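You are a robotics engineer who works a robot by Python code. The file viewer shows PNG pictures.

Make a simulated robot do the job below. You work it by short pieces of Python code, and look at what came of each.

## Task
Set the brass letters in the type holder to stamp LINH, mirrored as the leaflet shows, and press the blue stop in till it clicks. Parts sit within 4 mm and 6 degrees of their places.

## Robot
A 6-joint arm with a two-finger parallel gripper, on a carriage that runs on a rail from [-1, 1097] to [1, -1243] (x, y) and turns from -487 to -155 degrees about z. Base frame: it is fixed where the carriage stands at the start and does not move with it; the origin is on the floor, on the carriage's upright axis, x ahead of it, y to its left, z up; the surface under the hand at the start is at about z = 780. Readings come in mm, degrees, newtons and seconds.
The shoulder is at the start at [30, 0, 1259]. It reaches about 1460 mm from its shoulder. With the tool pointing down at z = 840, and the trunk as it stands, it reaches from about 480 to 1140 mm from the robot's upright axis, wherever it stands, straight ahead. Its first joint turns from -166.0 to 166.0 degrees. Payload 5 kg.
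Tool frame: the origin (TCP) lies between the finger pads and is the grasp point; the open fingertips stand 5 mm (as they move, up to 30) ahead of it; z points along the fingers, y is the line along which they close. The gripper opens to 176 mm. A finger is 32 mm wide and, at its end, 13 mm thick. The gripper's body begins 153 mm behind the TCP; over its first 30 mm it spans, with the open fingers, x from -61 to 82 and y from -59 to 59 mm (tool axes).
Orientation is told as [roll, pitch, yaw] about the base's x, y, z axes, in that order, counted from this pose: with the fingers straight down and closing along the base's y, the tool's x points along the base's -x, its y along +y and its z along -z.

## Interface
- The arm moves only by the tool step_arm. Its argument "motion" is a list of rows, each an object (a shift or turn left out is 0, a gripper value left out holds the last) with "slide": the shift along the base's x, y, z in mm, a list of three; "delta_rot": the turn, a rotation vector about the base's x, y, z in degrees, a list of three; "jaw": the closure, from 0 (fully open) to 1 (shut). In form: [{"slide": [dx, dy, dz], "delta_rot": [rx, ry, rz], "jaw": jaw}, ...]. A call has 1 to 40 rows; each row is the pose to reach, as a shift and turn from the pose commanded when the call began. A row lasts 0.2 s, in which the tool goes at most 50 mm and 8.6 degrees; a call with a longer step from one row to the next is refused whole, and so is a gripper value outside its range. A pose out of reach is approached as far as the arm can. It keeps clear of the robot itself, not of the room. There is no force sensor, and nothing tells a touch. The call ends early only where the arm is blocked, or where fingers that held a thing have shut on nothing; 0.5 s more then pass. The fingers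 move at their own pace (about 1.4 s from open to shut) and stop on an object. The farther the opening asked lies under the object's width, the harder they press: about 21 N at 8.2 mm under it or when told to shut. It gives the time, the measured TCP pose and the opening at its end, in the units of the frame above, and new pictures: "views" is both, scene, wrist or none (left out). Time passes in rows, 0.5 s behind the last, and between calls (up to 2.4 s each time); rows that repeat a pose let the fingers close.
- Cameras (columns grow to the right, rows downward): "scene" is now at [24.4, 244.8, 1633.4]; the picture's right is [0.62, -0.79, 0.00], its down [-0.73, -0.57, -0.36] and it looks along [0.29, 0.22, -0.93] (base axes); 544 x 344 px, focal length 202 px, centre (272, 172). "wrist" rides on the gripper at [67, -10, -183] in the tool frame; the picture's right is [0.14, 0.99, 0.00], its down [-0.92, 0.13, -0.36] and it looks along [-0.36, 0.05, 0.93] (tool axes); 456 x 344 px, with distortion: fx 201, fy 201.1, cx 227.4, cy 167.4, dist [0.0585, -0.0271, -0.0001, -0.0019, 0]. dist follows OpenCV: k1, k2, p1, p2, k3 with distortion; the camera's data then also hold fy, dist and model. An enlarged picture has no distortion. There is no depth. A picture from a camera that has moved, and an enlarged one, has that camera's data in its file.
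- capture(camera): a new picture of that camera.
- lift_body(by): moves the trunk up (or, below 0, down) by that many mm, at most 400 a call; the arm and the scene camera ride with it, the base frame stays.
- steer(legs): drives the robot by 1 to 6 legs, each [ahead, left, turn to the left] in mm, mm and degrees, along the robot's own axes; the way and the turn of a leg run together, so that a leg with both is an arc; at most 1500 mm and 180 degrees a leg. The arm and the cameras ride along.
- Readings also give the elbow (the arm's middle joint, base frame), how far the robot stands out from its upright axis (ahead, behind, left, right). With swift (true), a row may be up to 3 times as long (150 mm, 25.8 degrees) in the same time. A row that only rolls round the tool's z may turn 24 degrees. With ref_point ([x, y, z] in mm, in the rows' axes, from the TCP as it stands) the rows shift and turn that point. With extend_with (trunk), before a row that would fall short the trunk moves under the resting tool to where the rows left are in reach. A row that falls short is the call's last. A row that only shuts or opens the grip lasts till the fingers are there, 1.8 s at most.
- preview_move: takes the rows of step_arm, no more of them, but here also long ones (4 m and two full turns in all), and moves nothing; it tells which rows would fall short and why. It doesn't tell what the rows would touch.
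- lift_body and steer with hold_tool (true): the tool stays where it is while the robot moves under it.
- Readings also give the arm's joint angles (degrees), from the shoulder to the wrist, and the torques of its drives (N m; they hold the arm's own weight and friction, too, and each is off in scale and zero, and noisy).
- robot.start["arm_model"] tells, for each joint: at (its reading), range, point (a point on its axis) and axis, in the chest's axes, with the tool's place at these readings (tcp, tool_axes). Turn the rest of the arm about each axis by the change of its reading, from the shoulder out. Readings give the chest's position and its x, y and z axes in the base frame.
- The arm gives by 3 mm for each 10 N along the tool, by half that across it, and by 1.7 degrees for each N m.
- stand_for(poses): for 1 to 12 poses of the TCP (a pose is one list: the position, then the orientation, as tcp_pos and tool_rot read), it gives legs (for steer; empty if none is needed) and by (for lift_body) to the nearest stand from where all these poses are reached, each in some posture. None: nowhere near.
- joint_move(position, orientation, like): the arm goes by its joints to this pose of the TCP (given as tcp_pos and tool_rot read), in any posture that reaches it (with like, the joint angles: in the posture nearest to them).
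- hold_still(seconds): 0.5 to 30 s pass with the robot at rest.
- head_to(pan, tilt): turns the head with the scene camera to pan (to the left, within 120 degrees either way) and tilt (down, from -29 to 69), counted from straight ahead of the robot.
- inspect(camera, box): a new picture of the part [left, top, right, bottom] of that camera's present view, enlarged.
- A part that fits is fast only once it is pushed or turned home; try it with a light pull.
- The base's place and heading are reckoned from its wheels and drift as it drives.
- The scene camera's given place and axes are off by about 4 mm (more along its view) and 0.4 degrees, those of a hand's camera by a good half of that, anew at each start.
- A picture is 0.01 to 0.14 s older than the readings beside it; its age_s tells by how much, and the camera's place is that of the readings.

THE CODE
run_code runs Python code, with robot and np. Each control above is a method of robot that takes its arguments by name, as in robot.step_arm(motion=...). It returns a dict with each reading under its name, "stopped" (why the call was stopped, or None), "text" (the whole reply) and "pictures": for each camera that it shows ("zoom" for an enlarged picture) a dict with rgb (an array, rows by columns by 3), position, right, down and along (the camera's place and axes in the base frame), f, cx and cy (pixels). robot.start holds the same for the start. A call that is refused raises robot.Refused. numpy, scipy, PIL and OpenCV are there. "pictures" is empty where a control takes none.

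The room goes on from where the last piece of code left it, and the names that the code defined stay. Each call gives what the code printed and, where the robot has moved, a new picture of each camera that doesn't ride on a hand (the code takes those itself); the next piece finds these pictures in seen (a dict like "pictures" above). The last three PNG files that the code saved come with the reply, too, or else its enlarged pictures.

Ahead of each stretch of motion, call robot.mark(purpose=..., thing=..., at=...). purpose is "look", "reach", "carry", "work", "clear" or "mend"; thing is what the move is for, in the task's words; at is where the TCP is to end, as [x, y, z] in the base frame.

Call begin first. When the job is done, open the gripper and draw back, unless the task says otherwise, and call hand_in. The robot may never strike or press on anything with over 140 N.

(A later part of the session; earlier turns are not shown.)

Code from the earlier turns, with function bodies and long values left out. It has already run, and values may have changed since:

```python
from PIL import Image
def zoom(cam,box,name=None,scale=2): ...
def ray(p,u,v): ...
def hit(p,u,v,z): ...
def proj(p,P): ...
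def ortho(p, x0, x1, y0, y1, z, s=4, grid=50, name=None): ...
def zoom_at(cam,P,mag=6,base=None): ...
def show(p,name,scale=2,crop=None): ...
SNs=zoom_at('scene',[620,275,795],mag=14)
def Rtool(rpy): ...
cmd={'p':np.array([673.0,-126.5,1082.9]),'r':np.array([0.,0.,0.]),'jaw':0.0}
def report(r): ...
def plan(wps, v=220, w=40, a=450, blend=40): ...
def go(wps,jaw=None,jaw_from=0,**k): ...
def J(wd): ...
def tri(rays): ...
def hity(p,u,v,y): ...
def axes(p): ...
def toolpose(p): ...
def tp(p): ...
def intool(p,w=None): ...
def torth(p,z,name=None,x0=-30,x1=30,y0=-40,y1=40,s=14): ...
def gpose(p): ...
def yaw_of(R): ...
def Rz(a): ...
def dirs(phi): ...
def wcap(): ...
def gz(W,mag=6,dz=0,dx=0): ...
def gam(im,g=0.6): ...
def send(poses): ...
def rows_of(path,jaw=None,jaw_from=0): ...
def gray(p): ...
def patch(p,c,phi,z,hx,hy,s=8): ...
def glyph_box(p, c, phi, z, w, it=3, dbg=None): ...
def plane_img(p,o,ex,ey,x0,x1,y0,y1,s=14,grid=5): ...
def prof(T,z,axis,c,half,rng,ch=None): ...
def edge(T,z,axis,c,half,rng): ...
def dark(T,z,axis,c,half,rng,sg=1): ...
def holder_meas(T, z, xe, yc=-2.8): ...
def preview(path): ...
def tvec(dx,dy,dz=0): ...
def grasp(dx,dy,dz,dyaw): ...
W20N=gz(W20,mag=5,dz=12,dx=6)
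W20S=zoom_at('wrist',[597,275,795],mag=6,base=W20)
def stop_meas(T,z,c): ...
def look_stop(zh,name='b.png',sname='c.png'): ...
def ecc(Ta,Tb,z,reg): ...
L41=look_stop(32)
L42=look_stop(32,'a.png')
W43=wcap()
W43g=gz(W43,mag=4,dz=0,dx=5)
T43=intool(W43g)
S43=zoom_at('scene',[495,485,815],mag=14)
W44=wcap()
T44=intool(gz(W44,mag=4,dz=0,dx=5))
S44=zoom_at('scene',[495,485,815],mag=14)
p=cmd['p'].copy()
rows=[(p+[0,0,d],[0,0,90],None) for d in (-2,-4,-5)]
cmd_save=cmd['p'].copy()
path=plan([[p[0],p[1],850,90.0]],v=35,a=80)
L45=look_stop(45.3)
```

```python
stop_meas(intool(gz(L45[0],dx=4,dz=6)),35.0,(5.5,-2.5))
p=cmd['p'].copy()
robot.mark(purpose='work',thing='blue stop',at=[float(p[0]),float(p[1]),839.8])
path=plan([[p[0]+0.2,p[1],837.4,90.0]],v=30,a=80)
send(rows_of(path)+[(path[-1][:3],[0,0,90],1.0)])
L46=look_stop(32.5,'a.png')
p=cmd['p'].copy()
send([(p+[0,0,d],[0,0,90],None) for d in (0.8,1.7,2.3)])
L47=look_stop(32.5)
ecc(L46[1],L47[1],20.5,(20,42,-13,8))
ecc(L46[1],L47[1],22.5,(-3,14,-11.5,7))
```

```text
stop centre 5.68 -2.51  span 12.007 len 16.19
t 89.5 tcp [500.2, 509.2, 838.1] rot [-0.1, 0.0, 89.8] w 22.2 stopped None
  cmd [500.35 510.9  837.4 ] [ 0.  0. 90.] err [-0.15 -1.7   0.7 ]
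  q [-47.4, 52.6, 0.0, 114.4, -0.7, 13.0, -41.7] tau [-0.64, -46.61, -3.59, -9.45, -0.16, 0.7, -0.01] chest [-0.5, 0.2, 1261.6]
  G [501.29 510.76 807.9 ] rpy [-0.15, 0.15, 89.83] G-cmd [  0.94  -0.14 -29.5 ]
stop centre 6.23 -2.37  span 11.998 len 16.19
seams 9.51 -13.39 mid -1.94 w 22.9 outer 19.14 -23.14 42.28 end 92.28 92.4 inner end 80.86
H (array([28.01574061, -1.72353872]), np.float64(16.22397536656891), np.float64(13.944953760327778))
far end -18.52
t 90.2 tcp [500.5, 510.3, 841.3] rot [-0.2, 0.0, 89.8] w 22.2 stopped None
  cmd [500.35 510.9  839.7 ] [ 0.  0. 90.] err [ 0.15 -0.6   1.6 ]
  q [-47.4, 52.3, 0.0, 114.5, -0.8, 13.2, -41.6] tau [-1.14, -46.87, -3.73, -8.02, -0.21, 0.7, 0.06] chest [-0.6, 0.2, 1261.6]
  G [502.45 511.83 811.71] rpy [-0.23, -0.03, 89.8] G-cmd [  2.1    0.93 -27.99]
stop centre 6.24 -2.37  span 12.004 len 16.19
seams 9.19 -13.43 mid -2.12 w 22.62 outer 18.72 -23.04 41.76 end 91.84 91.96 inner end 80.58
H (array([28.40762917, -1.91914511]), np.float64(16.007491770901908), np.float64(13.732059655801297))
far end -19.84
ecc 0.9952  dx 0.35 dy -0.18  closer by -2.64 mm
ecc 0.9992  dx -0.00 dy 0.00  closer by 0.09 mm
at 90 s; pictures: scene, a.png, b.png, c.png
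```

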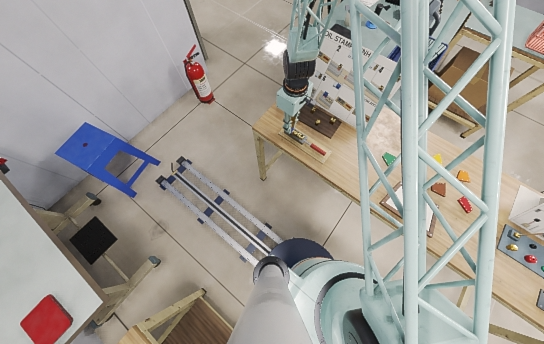

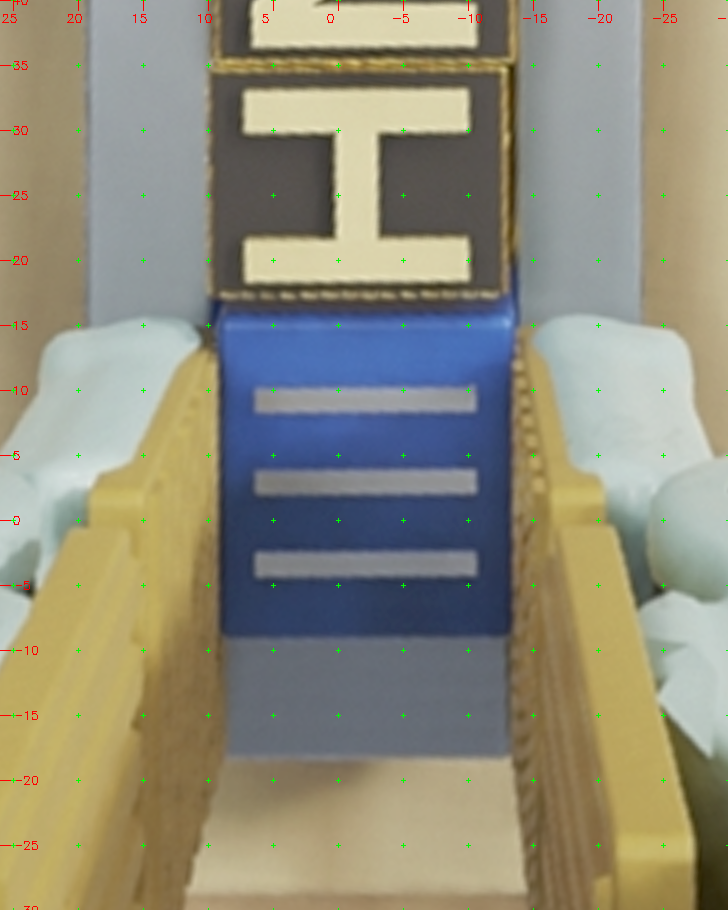

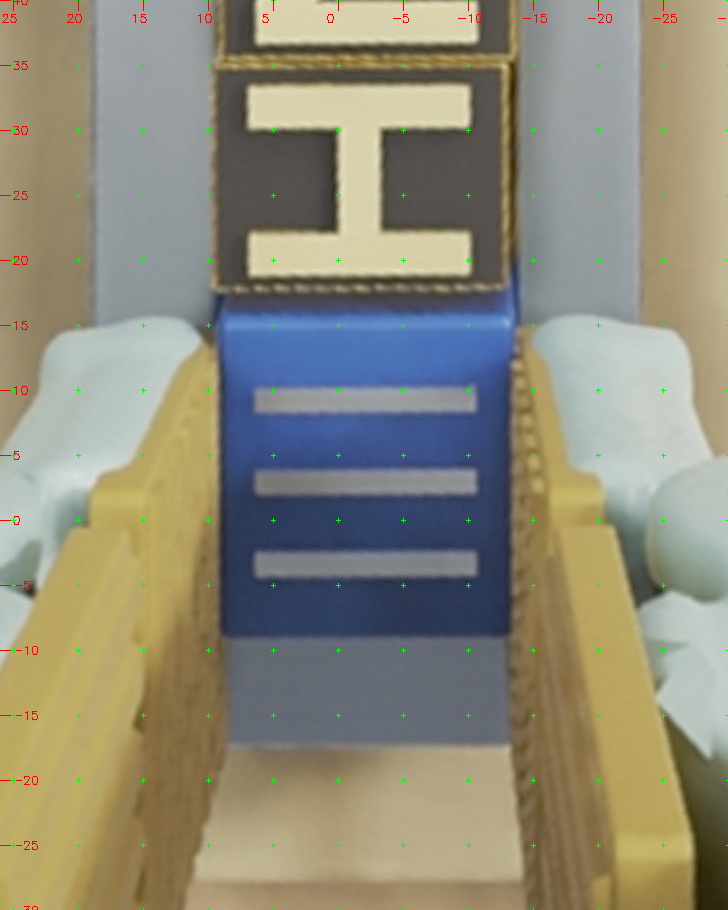

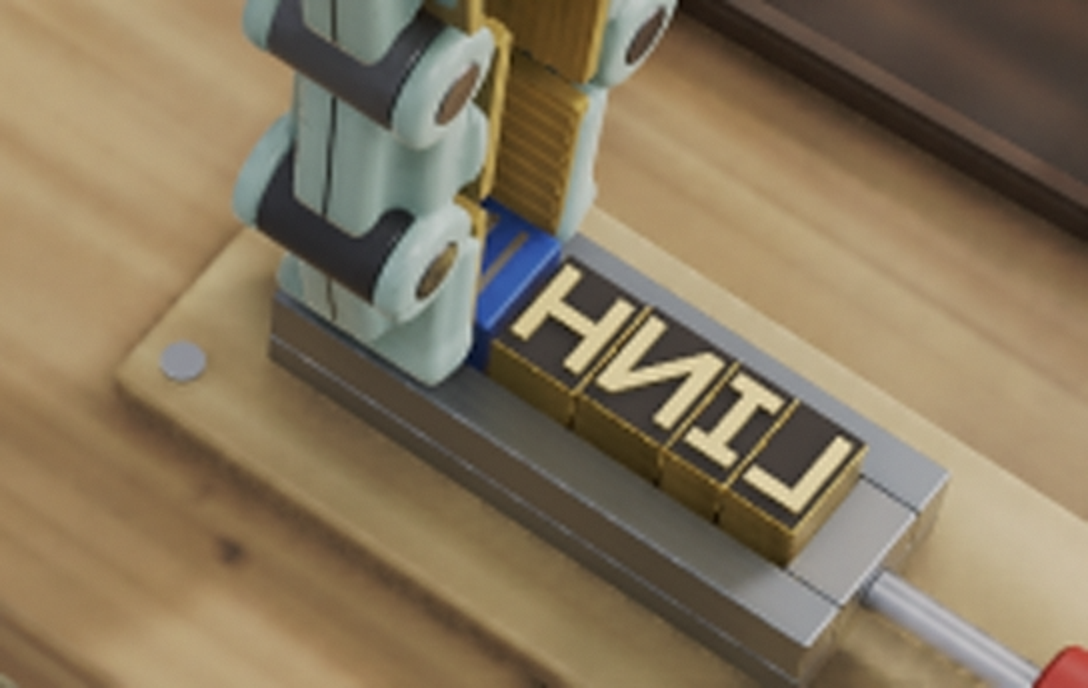

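```python
def centroid(p,c,phi,z,hx,hy,ch=0,dbg=None,it=4):
    c=np.array(c,float);s=12
    for k in range(it):
        im=patch(p,c,phi,z,hx,hy,s).astype(np.float32)[...,ch]
        lo,hi=np.percentile(im,20),np.percentile(im,95)
        w=np.clip((im-lo)/(hi-lo)-0.35,0,0.3); H,Wd=w.shape
        a=np.linspace(hx,-hx,H);b=np.linspace(hy,-hy,Wd); up,lf=dirs(phi)
        c=c+(up*(w.sum(1)@a)/w.sum()+lf*(w.sum(0)@b)/w.sum())[:2]
    if dbg is not None: dbg.append(patch(p,c,phi,z,13,13,8))
    return np.r_[c,z]
def tri2(pa,A,pb,B): return tri([(pa['position'],A-pa['position']),(pb['position'],B-pb['position'])])
dbg=[]
a=centroid(SNs,(647.5,275.5),-41,803,9.3,8,dbg=dbg);b=centroid(W20N,(648.5,274.3),-41,803,9.3,8,dbg=dbg);print('N table',tri2(SNs,a,W20N,b))
a=centroid(SNs,(597.7,275),-86.5,800.4,9.5,9,dbg=dbg);b=centroid(W20S,(599.4,273.4),-86.5,800.4,9.5,9,dbg=dbg);print('stop table',tri2(SNs,a,W20S,b))
Wp=dict(L45[1]); 
for k in('position','right','down','along'): Wp[k]=L45[0][k]
Sp=L45[2]; t,R=toolpose(L45[0]); d2=[]
h=t+R@[27.4,-2.33,33];l1=t+R@[11.68,-2.51,35]
a=centroid(Sp,(500.7,484),0,817,9.3,7.5,dbg=d2);b=centroid(Wp,h[:2],0,817,9.3,7.5,dbg=d2);print('H slot',tri2(Sp,a,Wp,b))
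a=centroid(Sp,(501,499.5),0,815,9.5,2.5,dbg=d2);b=centroid(Wp,l1[:2],0,815,9.5,2.5,dbg=d2);print('stop slot',tri2(Sp,a,Wp,b))
show(np.vstack([np.hstack(dbg),np.hstack(d2)]),'a.png',1.3)
# leaflet, rectified
o=np.array([883,640,1040.]);ex=np.array([0,-1,0.]);ey=np.array([728-883,0,780-1040.]);ey/=np.linalg.norm(ey)
def leaf(u0,u1,v0,v1,s,name,mag):
    Z=zoom_at('scene',o+ex*(u0+u1)/2+ey*(v0+v1)/2,mag=mag)
    Image.fromarray(plane_img(Z,o,ex,ey,u0,u1,v0,v1,s=s,grid=1000)).save(name)
leaf(100,220,160,300,7,'b.png',7)
leaf(205,425,160,300,5,'c.png',5.5)
```

```text
N table (array([648.74471724, 274.82796684, 800.3022399 ]), [0.56, 0.56])
stop table (array([599.27692624, 274.25624549, 798.44301548]), [0.4, 0.4])
H slot (array([501.28608798, 482.33955283, 816.39099445]), [1.12, 1.12])
stop slot (array([500.84529319, 505.2461761 , 792.48188527]), [2.37, 2.37])
at 90 s; pictures: a.png, b.png, c.png
```

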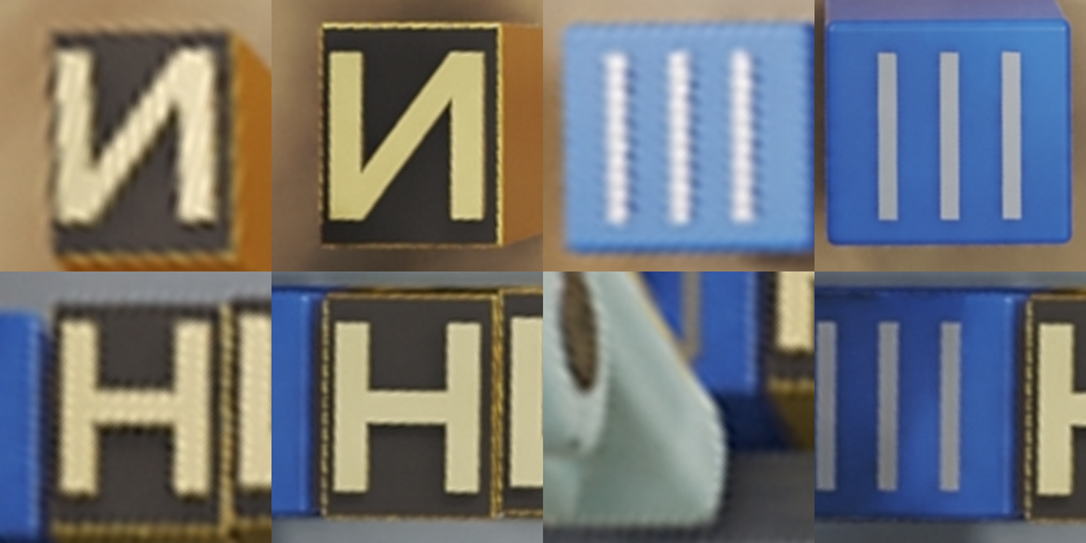

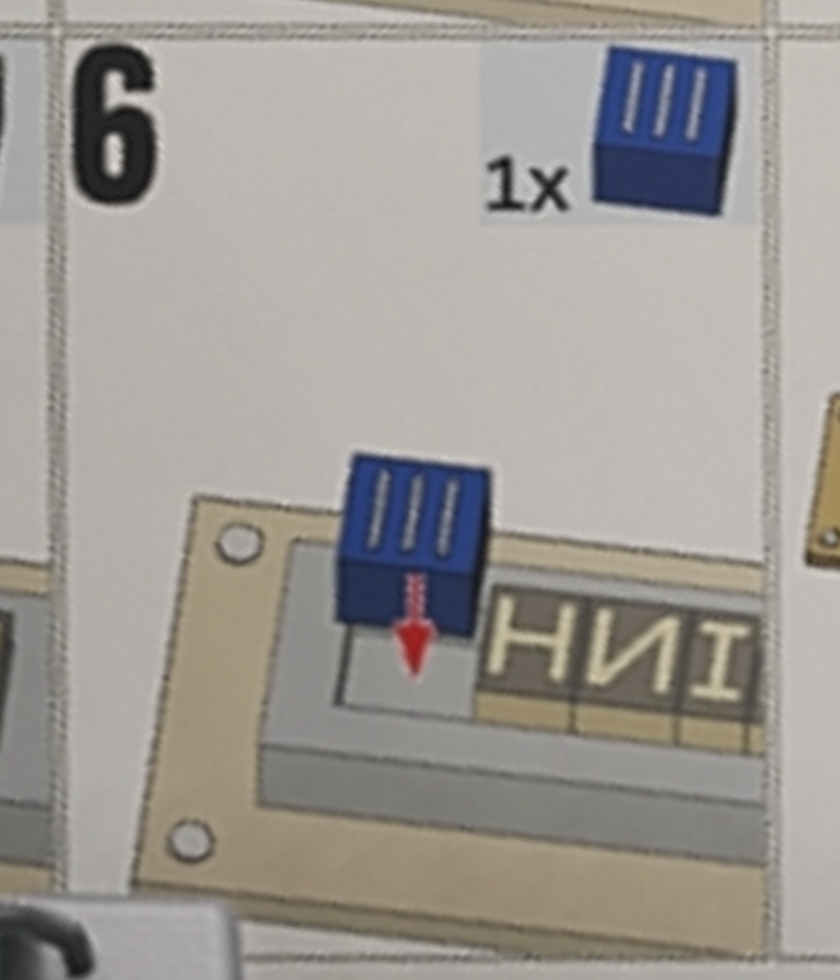

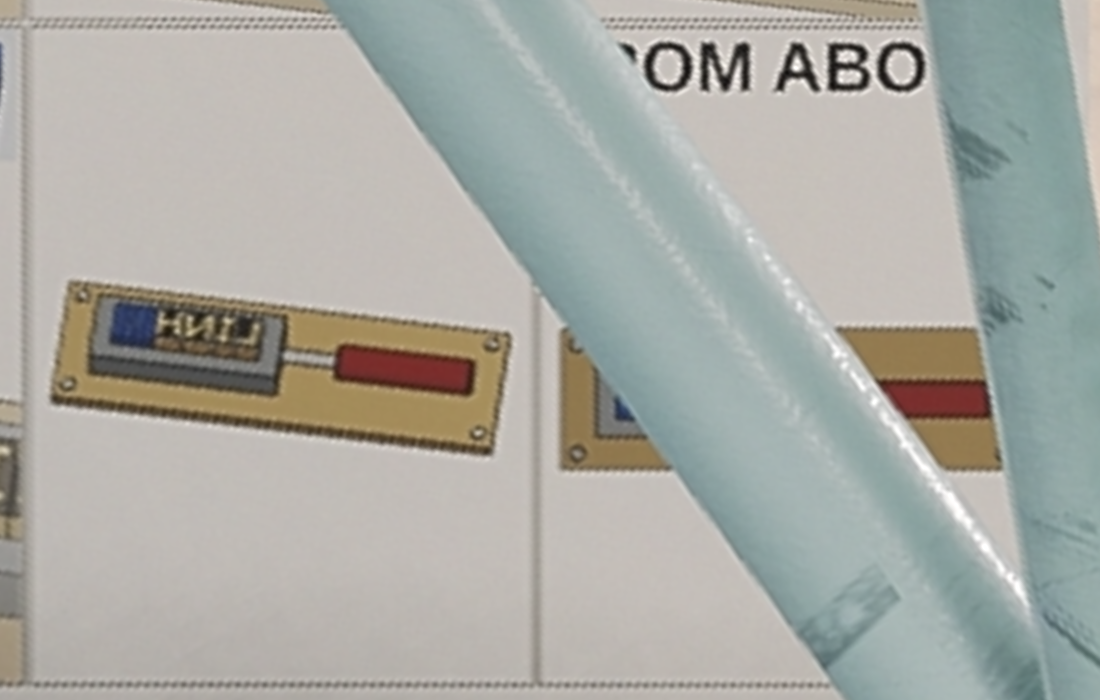

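```python
p=cmd['p'].copy()
robot.mark(purpose='work',thing='blue stop',at=[float(p[0]),float(p[1]),833.0])
up_=plan([[p[0],p[1],874,90.0]],v=50,a=100)
cmd['p']=up_[-1][:3].copy(); dn=plan([[p[0]-0.1,p[1]-0.4,849.5,90.0]],v=35,a=80); cmd['p']=p
send(rows_of(up_)+rows_of(dn))
L48=look_stop(44.4)
```

```text
t 93.1 tcp [499.4, 507.6, 850.9] rot [-0.2, 0.0, 89.8] w 22.2 stopped None
  cmd [500.25 510.5  849.5 ] [ 0.  0. 90.] err [-0.85 -2.9   1.4 ]
  q [-47.3, 51.4, 0.0, 114.8, -0.8, 13.7, -41.7] tau [-2.08, -45.77, -3.22, -8.53, 0.21, 0.84, -0.04] chest [-0.5, 0.3, 1261.5]
  G [501.81 509.15 820.64] rpy [-0.27, -0.06, 89.79] G-cmd [  1.56  -1.35 -28.86]
stop centre 6.25 -2.37  span 12.003 len 16.19
seams 9.51 -13.27 mid -1.88 w 22.78 outer 19.08 -22.92 42.0 end 90.52 90.64 inner end 79.1
H (array([26.72613113, -1.6353894 ]), np.float64(16.128183015141538), np.float64(13.82648782274309))
far end -19.32
at 93 s; pictures: scene, b.png, c.png
```

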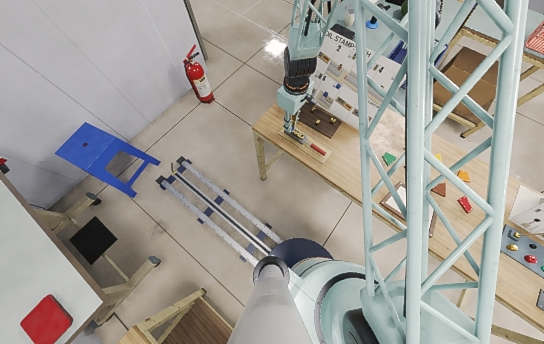

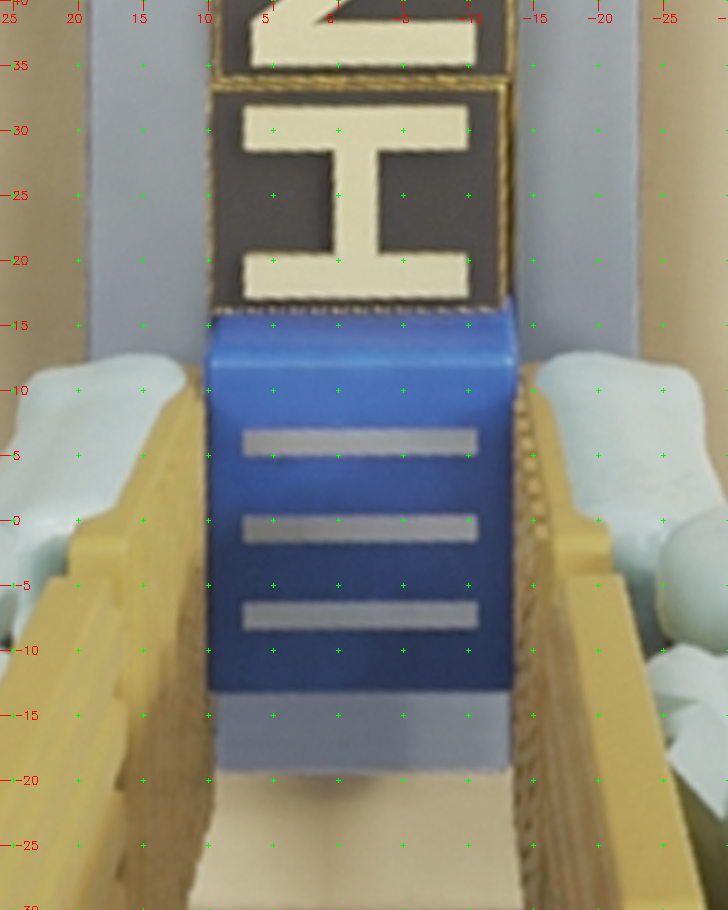

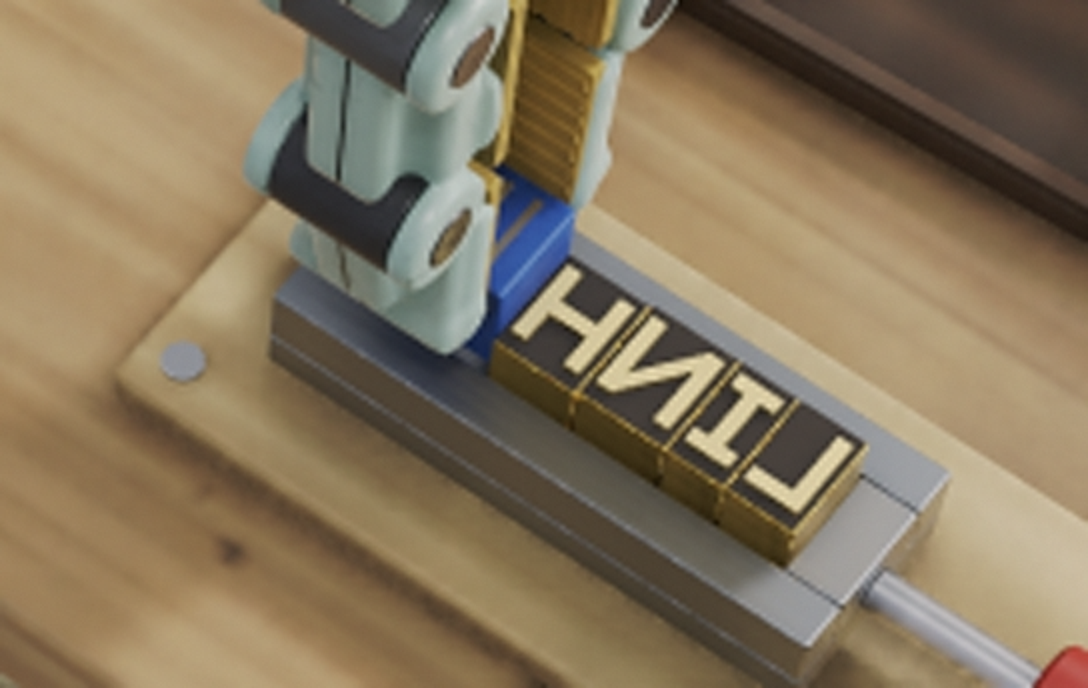

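```python
import io,contextlib
def rel(zh,W=None,name=None):
    with contextlib.redirect_stdout(io.StringIO()):
        W=W or wcap()
        Ts=intool(gz(W,dx=4,dz=max(zh-39,-7)));Th=intool(gz(W,dz=zh-41.5,dx=22));Te=intool(gz(W,dz=zh-29.3,dx=80))
        for k in range(2):
            h=glyph_box(Th,(27.3,-2),-89.7,zh-12.2,17); zh=zh+(183+zh-12.2)*(16.2/h[1]-1)
        h=glyph_box(Th,(27.3,-2),-89.7,zh-12.2,17)
        zs=21.9 if cmd['jaw']>J(24) else zh-10.3
        for k in range(2):
            s=stop_meas(Ts,zs,(5.7,-2.3)); zs=zs+(183+zs)*(12.005/s[1]-1)
        s=stop_meas(Ts,zs,(5.7,-2.3))
        yc,ie=holder_meas(Te,zh,h[0][0]+64.3,yc=h[0][1]-0.2)
        T=intool(gz(W,mag=4,dz=zh-33,dx=5))
    print('holder z %.2f  cmd-z offset %.2f | stop z %.2f above seat %.2f  rel x %.2f (to H %.2f) rel y %.2f | stop y %.2f'%(zh,cmd['p'][2]-zh,zs,zh-zs-10.3,s[0][0]-ie,s[0][0]-h[0][0],s[0][1]-h[0][1],s[0][1]))
    if name: Image.fromarray(gam(ortho(T,-30,40,-30,26,zh,s=13,grid=5),0.8)).save(name)
    return dict(W=W,T=T,zh=zh,zs=zs,s=s,h=h,ie=ie)
R48=rel(45)
p=cmd['p'].copy()
go([[p[0]-0.35,p[1]+0.7,848,90],[p[0]-0.35,p[1]+0.7,839.3,90]],v=16,a=50,blend=0.6)
R49=rel(34.3,name='b.png')
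```

```text
holder z 45.00  cmd-z offset 804.50 | stop z 21.97 above seat 12.73  rel x -72.89 (to H -20.40) rel y -0.79 | stop y -2.40
t 94.2 tcp [498.7, 510.1, 839.9] rot [-0.2, 0.0, 89.8] w 22.2 stopped None
  cmd [499.9 511.2 839.3] [ 0.  0. 90.] err [-1.2 -1.1  0.6]
  q [-47.5, 52.4, 0.0, 114.5, -0.8, 13.1, -41.5] tau [-1.6, -46.23, -3.9, -7.69, 0.03, 0.9, -0.06] chest [-0.6, 0.2, 1261.6]
holder z 34.46  cmd-z offset 804.84 | stop z 21.80 above seat 2.37  rel x -74.43 (to H -21.63) rel y 0.08 | stop y -2.36
at 94 s; pictures: scene, b.png
```

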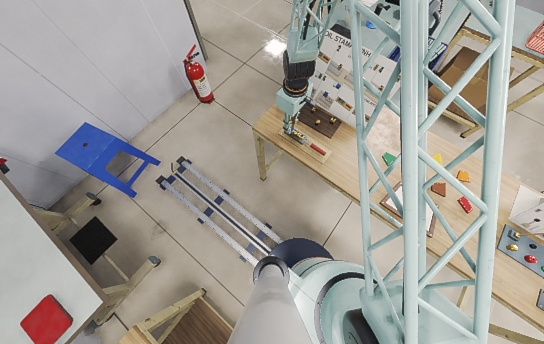

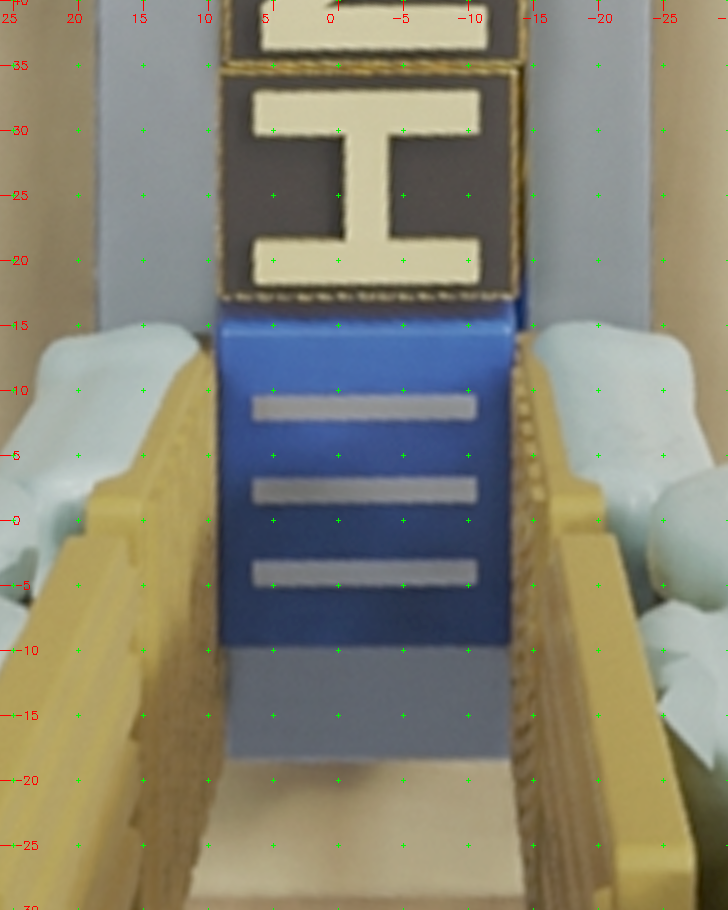

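```python
p=cmd['p'].copy()
send([(p+d,[0,0,90],None) for d in ([0,-0.4,-0.8],[0,-0.6,-2.2],[0,-0.6,-4],[0,-0.6,-5.6],[0,-0.6,-6.3])])
R50=rel(32,name='b.png')
```

```text
t 95.3 tcp [500.5, 509.6, 838.3] rot [-0.1, 0.0, 89.8] w 22.2 stopped None
  cmd [499.9 510.6 833. ] [ 0.  0. 90.] err [ 0.6 -1.   5.3]
  q [-47.4, 52.6, 0.0, 114.3, -0.5, 13.1, -42.0] tau [2.28, -40.26, -3.59, -6.89, -0.6, 0.47, 0.07] chest [-1.0, 0.1, 1261.7]
holder z 32.17  cmd-z offset 800.83 | stop z 21.90 above seat -0.02  rel x -74.51 (to H -21.78) rel y -0.23 | stop y -2.32
at 95 s; pictures: scene, b.png
```

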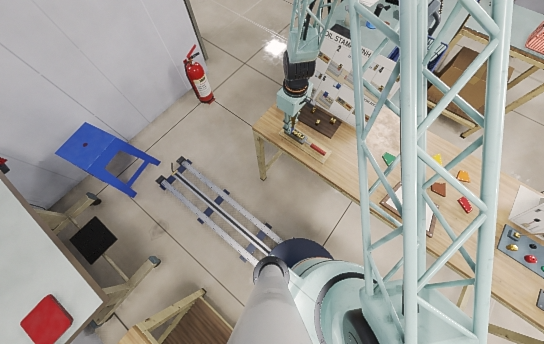

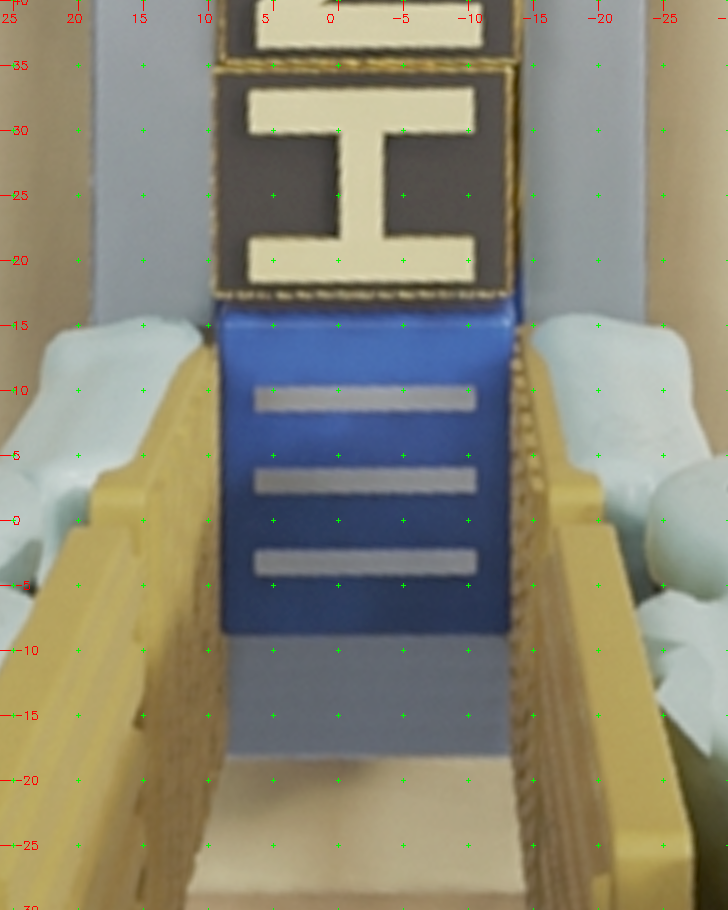

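```python
p=cmd['p'].copy(); p=p+[0.3,0.4,0]
robot.mark(purpose='work',thing='blue stop',at=[float(p[0]),float(p[1]),842.0])
r0=[0,0,90]
send([([p[0],p[1],835.0],r0,None),([p[0],p[1],836.6],r0,None),([p[0],p[1],836.6],r0,J(29))])
R51=rel(31.8)
path=plan([[p[0],p[1],849.5,90.0]],v=30,a=80)
send(rows_of(path)+[(path[-1][:3],r0,1.0)])
go([[p[0],p[1],823,90.0]],v=22,a=60)
W52=wcap(); T52=intool(gz(W52,mag=4,dz=0,dx=5))
Image.fromarray(gam(ortho(T52,-30,40,-30,26,27,s=13,grid=5),0.8)).save('b.png')
S52=zoom_at('scene',[495,485,815],mag=14); show(S52,'c.png')
```

```text
t 96.2 tcp [500.7, 508.1, 837.4] rot [0.1, 0.1, 89.8] w 29.3 stopped None
  cmd [500.2 511.  836.6] [ 0.  0. 90.] err [ 0.5 -2.9  0.8]
  q [-47.2, 52.6, 0.0, 114.2, 0.0, 13.3, -42.6] tau [-1.48, -47.19, -3.51, -7.48, -0.22, 0.78, 0.03] chest [-0.7, 0.1, 1261.5]
holder z 32.02  cmd-z offset 804.58 | stop z 21.49 above seat 0.24  rel x -74.53 (to H -21.73) rel y -0.23 | stop y -0.49
t 98.1 tcp [500.6, 510.3, 849.2] rot [0.0, 0.1, 89.8] w 0.3 stopped None
  cmd [500.2 511.  849.5] [ 0.  0. 90.] err [ 0.4 -0.7 -0.3]
  q [-47.4, 51.5, 0.0, 114.6, -0.4, 13.9, -42.1] tau [-0.81, -46.72, -2.55, -8.07, -0.19, 0.77, 0.12] chest [-0.6, 0.2, 1261.6]
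t 100.2 tcp [499.5, 511.4, 842.2] rot [-1.4, 0.9, 89.9] w 0.3 stopped None
  cmd [500.2 511.  823. ] [ 0.  0. 90.] err [-0.7  0.4 19.2]
  q [-47.9, 52.3, 0.0, 114.3, -6.6, 13.3, -35.4] tau [4.23, -20.87, -3.65, -12.0, 4.17, -0.59, -2.33] chest [-3.4, -0.5, 1259.4]
  G [502.5 511.  812.6] rpy [-1.48, 0.76, 89.76] G-cmd [  2.3  -0.  -10.4]
at 100 s; pictures: scene, b.png, c.png
```

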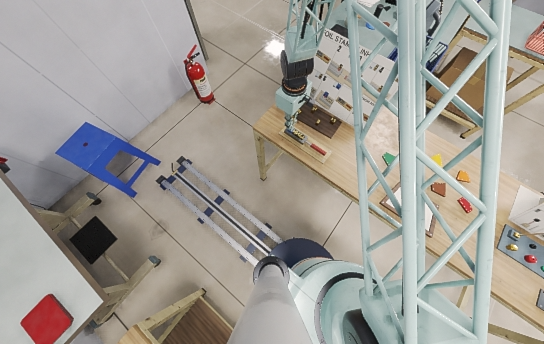

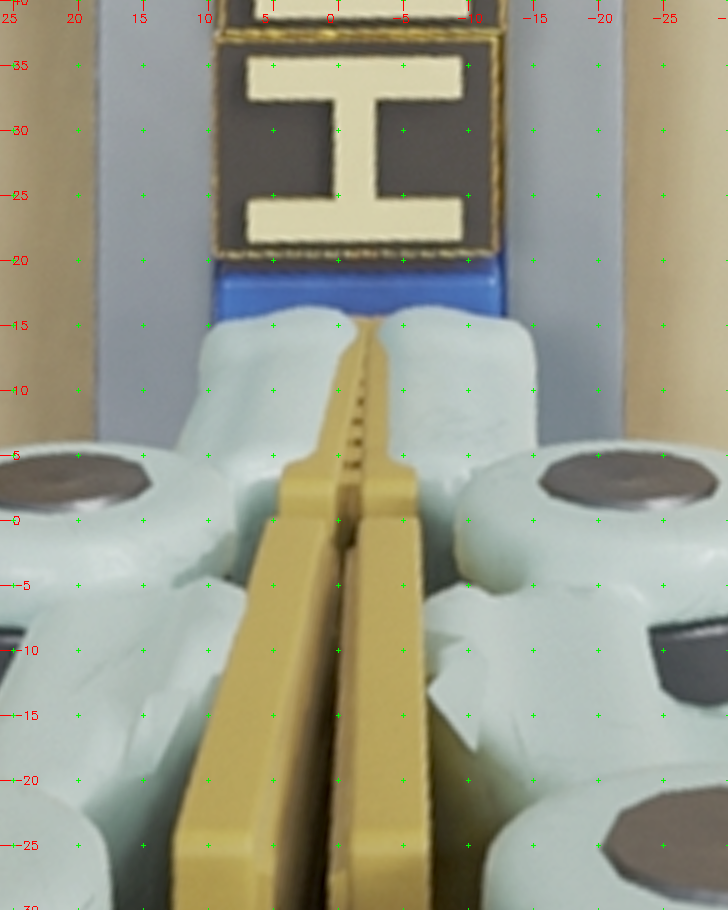

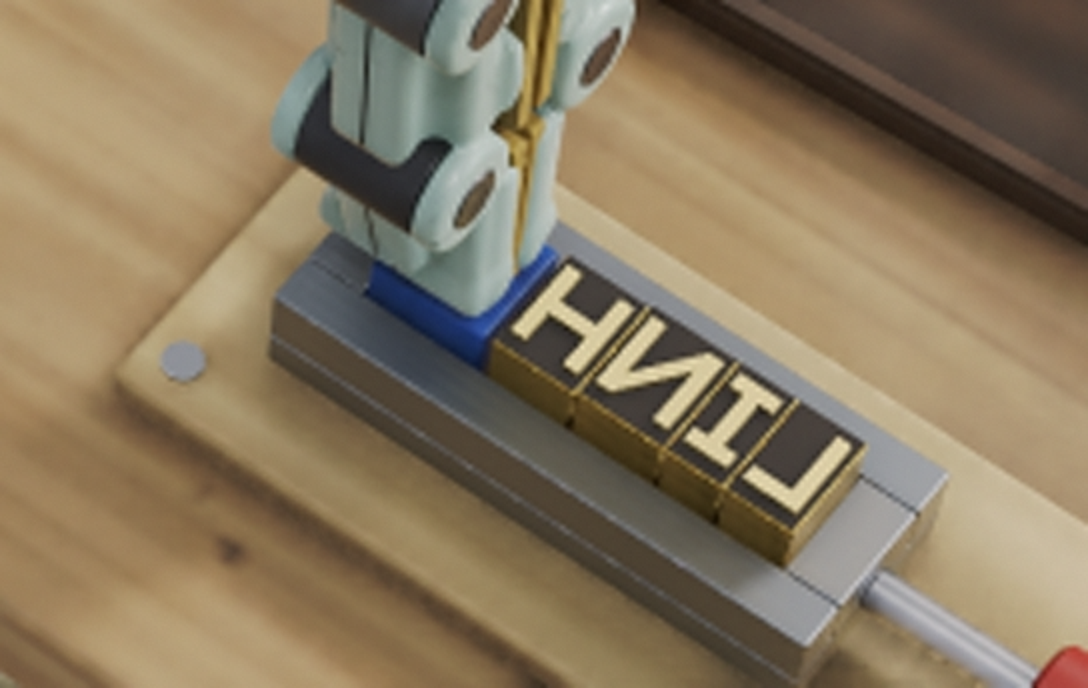

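```python
p=cmd['p'].copy()
robot.mark(purpose='work',thing='blue stop',at=[float(p[0]),float(p[1]),838.5])
path=plan([[p[0]-0.2,p[1],849.5,90.0]],v=35,a=80)
send(rows_of(path)+[(path[-1][:3],r0,J(28))])
R53=rel(44.8)
p=cmd['p'].copy()
dxb=-(R53['s'][0][1]+2.35)
go([[p[0]+0.7*dxb,p[1],837.6,90.0]],v=25,a=70)
R54=rel(32.6,name='b.png')
```

```text
t 102.0 tcp [501.2, 509.8, 849.6] rot [-0.1, 0.1, 89.8] w 27.8 stopped None
  cmd [500.  511.  849.5] [ 0.  0. 90.] err [ 1.2 -1.2  0.1]
  q [-47.3, 51.4, 0.0, 114.6, -0.4, 13.9, -42.2] tau [-1.02, -45.41, -4.17, -9.52, -0.01, 0.83, 0.0] chest [-0.4, 1.3, 1259.1]
holder z 45.24  cmd-z offset 804.26 | stop z 34.97 above seat -0.02  rel x -74.47 (to H -21.77) rel y -0.26 | stop y -0.52
t 103.4 tcp [498.8, 510.0, 837.3] rot [-0.1, 0.1, 89.8] w 27.8 stopped None
  cmd [498.72 511.   837.6 ] [ 0.  0. 90.] err [ 0.08 -1.   -0.3 ]
  q [-47.5, 52.5, 0.0, 114.5, -0.5, 12.9, -41.9] tau [-1.35, -47.76, -2.62, -7.96, 0.01, 0.82, 0.0] chest [-0.3, 1.5, 1259.1]
holder z 32.72  cmd-z offset 804.88 | stop z 22.21 above seat 0.21  rel x -74.65 (to H -21.78) rel y -0.21 | stop y -3.17
at 103 s; pictures: scene, b.png
```

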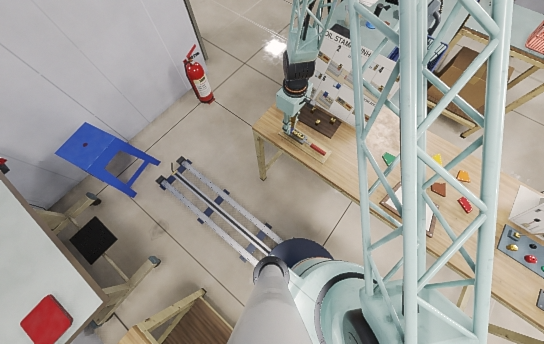

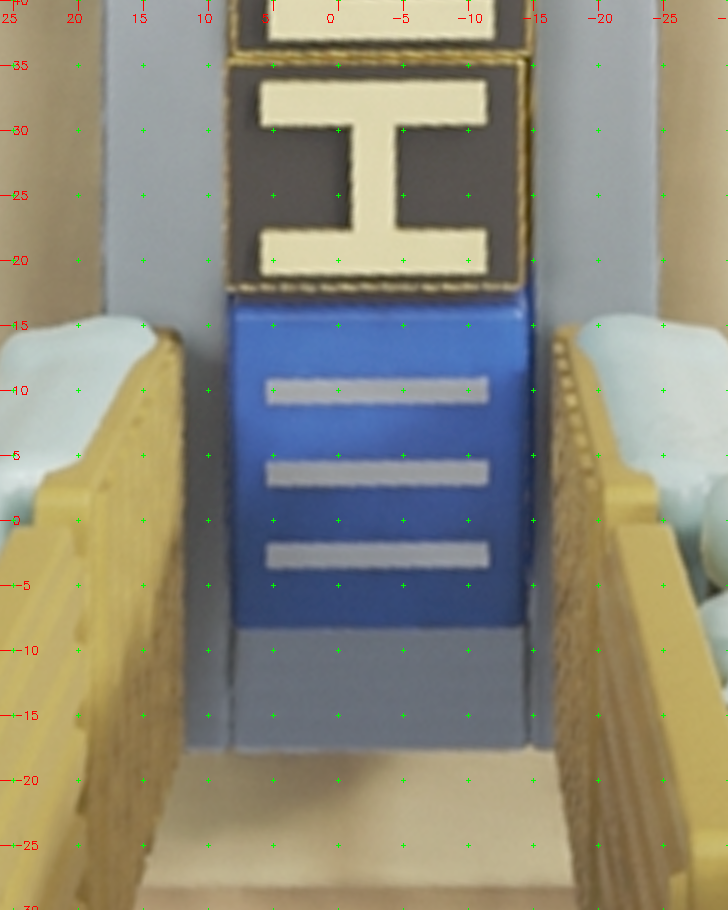

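```python
p=cmd['p'].copy()
send([(p+[0.35,0,0],r0,None),(p+[0.7,0,0],r0,J(24.8))])
R55=rel(32.6,name='b.png')
```

```text
t 104.1 tcp [498.5, 509.8, 837.8] rot [-0.1, 0.1, 89.8] w 24.8 stopped None
  cmd [499.42 511.   837.6 ] [ 0.  0. 90.] err [-0.92 -1.2   0.2 ]
  q [-47.5, 52.5, 0.0, 114.5, -0.5, 12.9, -41.9] tau [-0.49, -47.1, -4.29, -9.01, 0.03, 0.85, -0.03] chest [-0.4, 1.3, 1259.2]
holder z 32.98  cmd-z offset 804.62 | stop z 22.70 above seat -0.02  rel x -74.62 (to H -21.80) rel y -0.20 | stop y -3.43
at 104 s; pictures: scene, b.png
```

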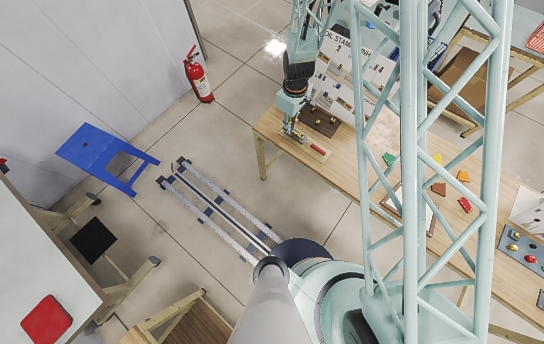

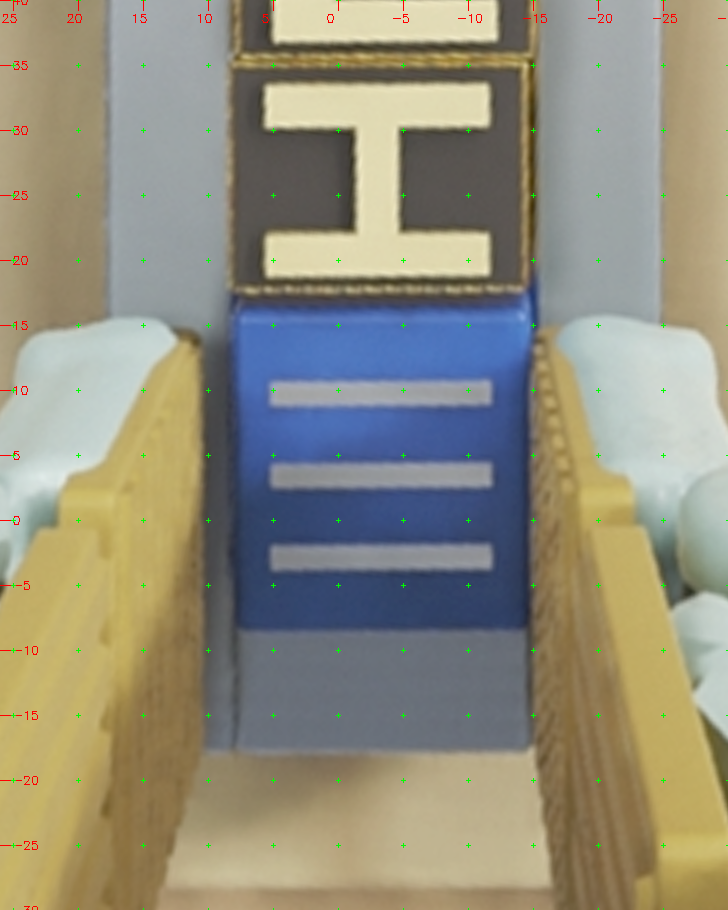

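```python
p=cmd['p'].copy()
send([(p+[0.5,0,0],r0,None),(p+[0.9,0,0],r0,None)])
R56=rel(32.8)
if abs(R56['s'][0][1]+2.35)<0.55:
    send([(cmd['p'].copy(),r0,J(20.8))])
    R57=rel(32.8,name='b.png')
```

```text
t 104.6 tcp [499.4, 511.6, 837.6] rot [-0.1, 0.1, 89.8] w 24.8 stopped None
  cmd [500.32 511.   837.6 ] [ 0.  0. 90.] err [-0.92  0.6   0.  ]
  q [-47.5, 52.5, 0.0, 114.4, -0.5, 13.0, -41.9] tau [-0.23, -46.82, -4.27, -9.72, 0.12, 0.88, 0.04] chest [-0.4, 1.3, 1259.2]
holder z 32.79  cmd-z offset 804.81 | stop z 22.78 above seat -0.29  rel x -74.61 (to H -21.85) rel y -0.22 | stop y -2.68
t 105.2 tcp [499.2, 511.4, 837.8] rot [-0.2, -0.1, 89.9] w 22.2 stopped None
  cmd [500.32 511.   837.6 ] [ 0.  0. 90.] err [-1.12  0.4   0.2 ]
  q [-47.5, 52.5, 0.0, 114.5, -0.6, 13.0, -41.8] tau [-3.03, -45.5, -2.84, -8.23, -0.05, 1.04, 0.12] chest [-0.4, 1.3, 1259.2]
holder z 32.58  cmd-z offset 805.02 | stop z 22.87 above seat -0.60  rel x -74.66 (to H -21.97) rel y 0.25 | stop y -2.36
at 105 s; pictures: scene, b.png
```

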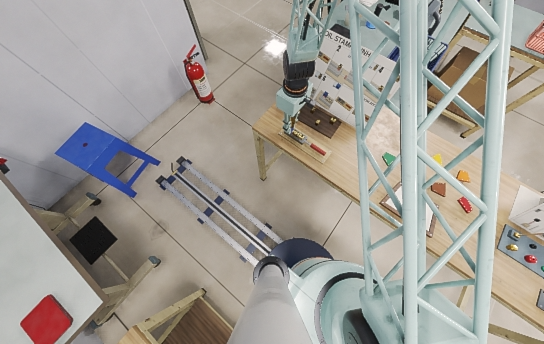

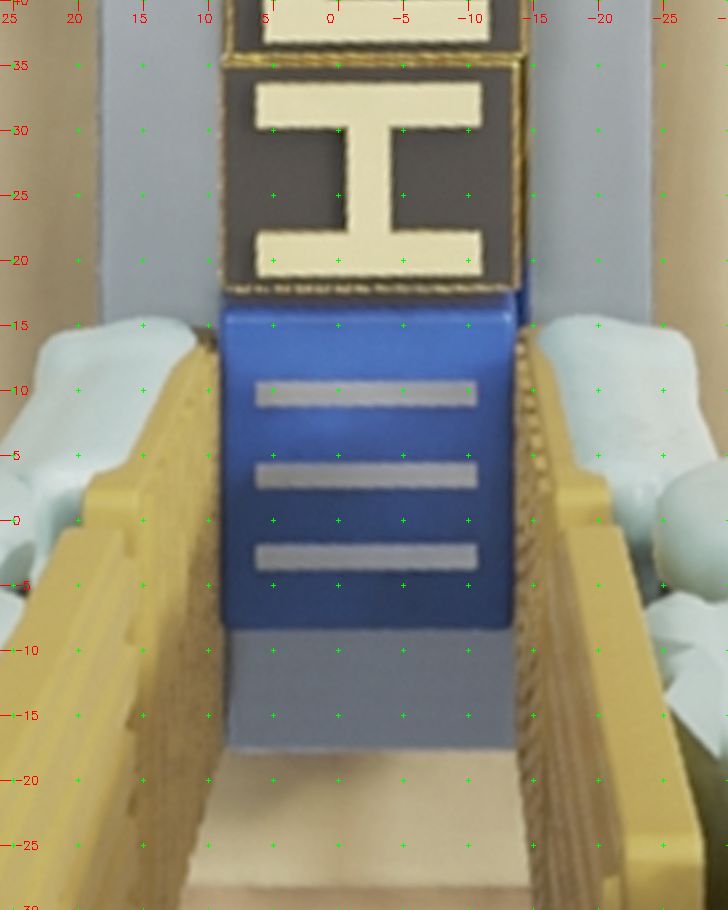

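```python
send([(cmd['p'].copy(),r0,J(27))])
R58=rel(32.8,name='b.png')
for a,b in ((R56,R57),(R57,R58),(R56,R58)):
    ecc(a['T'],b['T'],20.5,(20,42,-13,8)); ecc(a['T'],b['T'],22.5,(-2,15,-11.5,7))
```

```text
t 105.8 tcp [499.0, 511.6, 837.8] rot [-0.2, 0.0, 89.9] w 27.0 stopped None
  cmd [500.32 511.   837.6 ] [ 0.  0. 90.] err [-1.32  0.6   0.2 ]
  q [-47.5, 52.5, 0.0, 114.5, -0.7, 13.0, -41.7] tau [-1.44, -47.11, -3.9, -8.25, 0.09, 0.78, 0.0] chest [-0.4, 1.3, 1259.1]
holder z 32.81  cmd-z offset 804.79 | stop z 22.83 above seat -0.32  rel x -74.71 (to H -21.98) rel y 0.18 | stop y -2.61
ecc 0.9960  dx -0.70 dy -0.13  closer by 0.04 mm
ecc 0.9876  dx -0.78 dy 0.27  closer by -0.15 mm
ecc 0.9982  dx 0.12 dy -0.19  closer by -0.06 mm
ecc 0.9873  dx 0.09 dy -0.22  closer by 0.09 mm
ecc 0.9957  dx -0.58 dy -0.33  closer by -0.01 mm
ecc 0.9944  dx -0.69 dy 0.05  closer by -0.04 mm
at 106 s; pictures: scene, b.png
```

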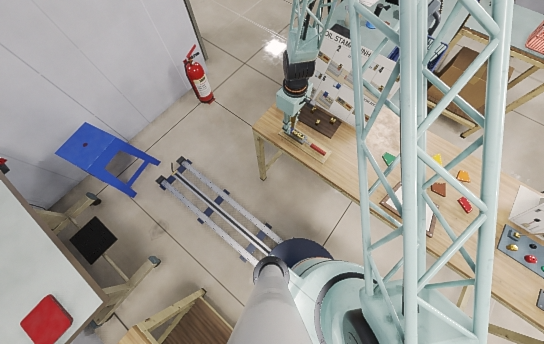

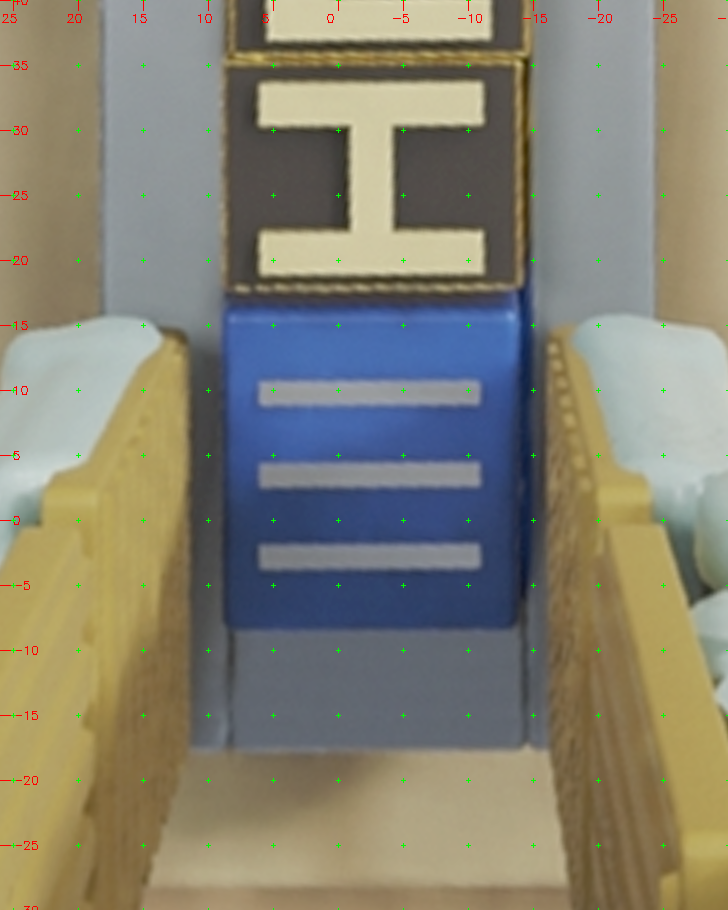

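```python
p=cmd['p'].copy()
robot.mark(purpose='work',thing='blue stop',at=[float(p[0]),float(p[1]),837.5])
up_=plan([[p[0],p[1],866,90.0]],v=45,a=100)
cmd['p']=up_[-1][:3].copy(); dn=plan([[p[0]-0.2,p[1]+0.3,850,90.0]],v=30,a=80); cmd['p']=p
send([(p,r0,1.0)]+rows_of(up_)+rows_of(dn))
R59=rel(45.3,name='b.png')
```

```text
t 108.9 tcp [500.2, 510.0, 851.1] rot [-0.2, 0.0, 89.9] w 22.1 stopped None
  cmd [500.12 511.3  850.  ] [ 0.  0. 90.] err [ 0.08 -1.3   1.1 ]
  q [-47.4, 51.4, 0.0, 114.6, -0.6, 14.0, -41.8] tau [-0.44, -47.44, -4.1, -8.33, 0.04, 0.89, 0.03] chest [-0.4, 1.3, 1259.1]
holder z 45.57  cmd-z offset 804.43 | stop z 22.77 above seat 12.50  rel x -74.71 (to H -21.95) rel y -0.75 | stop y -2.36
at 109 s; pictures: scene, b.png
```

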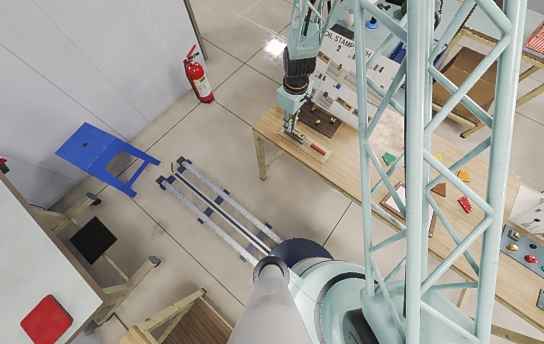

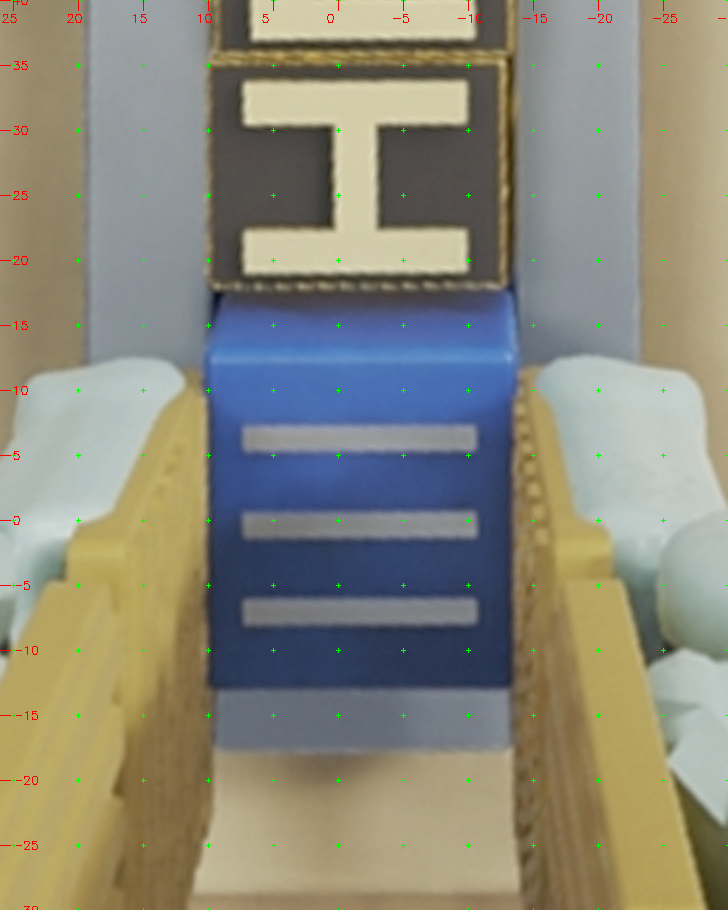

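```python
p=cmd['p'].copy()
go([[p[0]-0.3,p[1]-0.5,849,90],[p[0]-0.2,p[1]-0.5,839.4,90]],v=16,a=50,blend=0.5)
R60=rel(34.6,name='b.png')
```

```text
t 110.1 tcp [498.6, 509.6, 840.9] rot [-0.2, 0.1, 89.8] w 22.1 stopped None
  cmd [499.92 510.8  839.4 ] [ 0.  0. 90.] err [-1.32 -1.2   1.5 ]
  q [-47.5, 52.2, 0.0, 114.6, -0.9, 13.1, -41.5] tau [-1.48, -44.98, -3.38, -7.67, 0.37, 1.12, -0.15] chest [-0.4, 1.3, 1259.2]
holder z 35.91  cmd-z offset 803.49 | stop z 22.63 above seat 2.98  rel x -74.05 (to H -21.21) rel y 0.15 | stop y -2.33
at 110 s; pictures: scene, b.png
```

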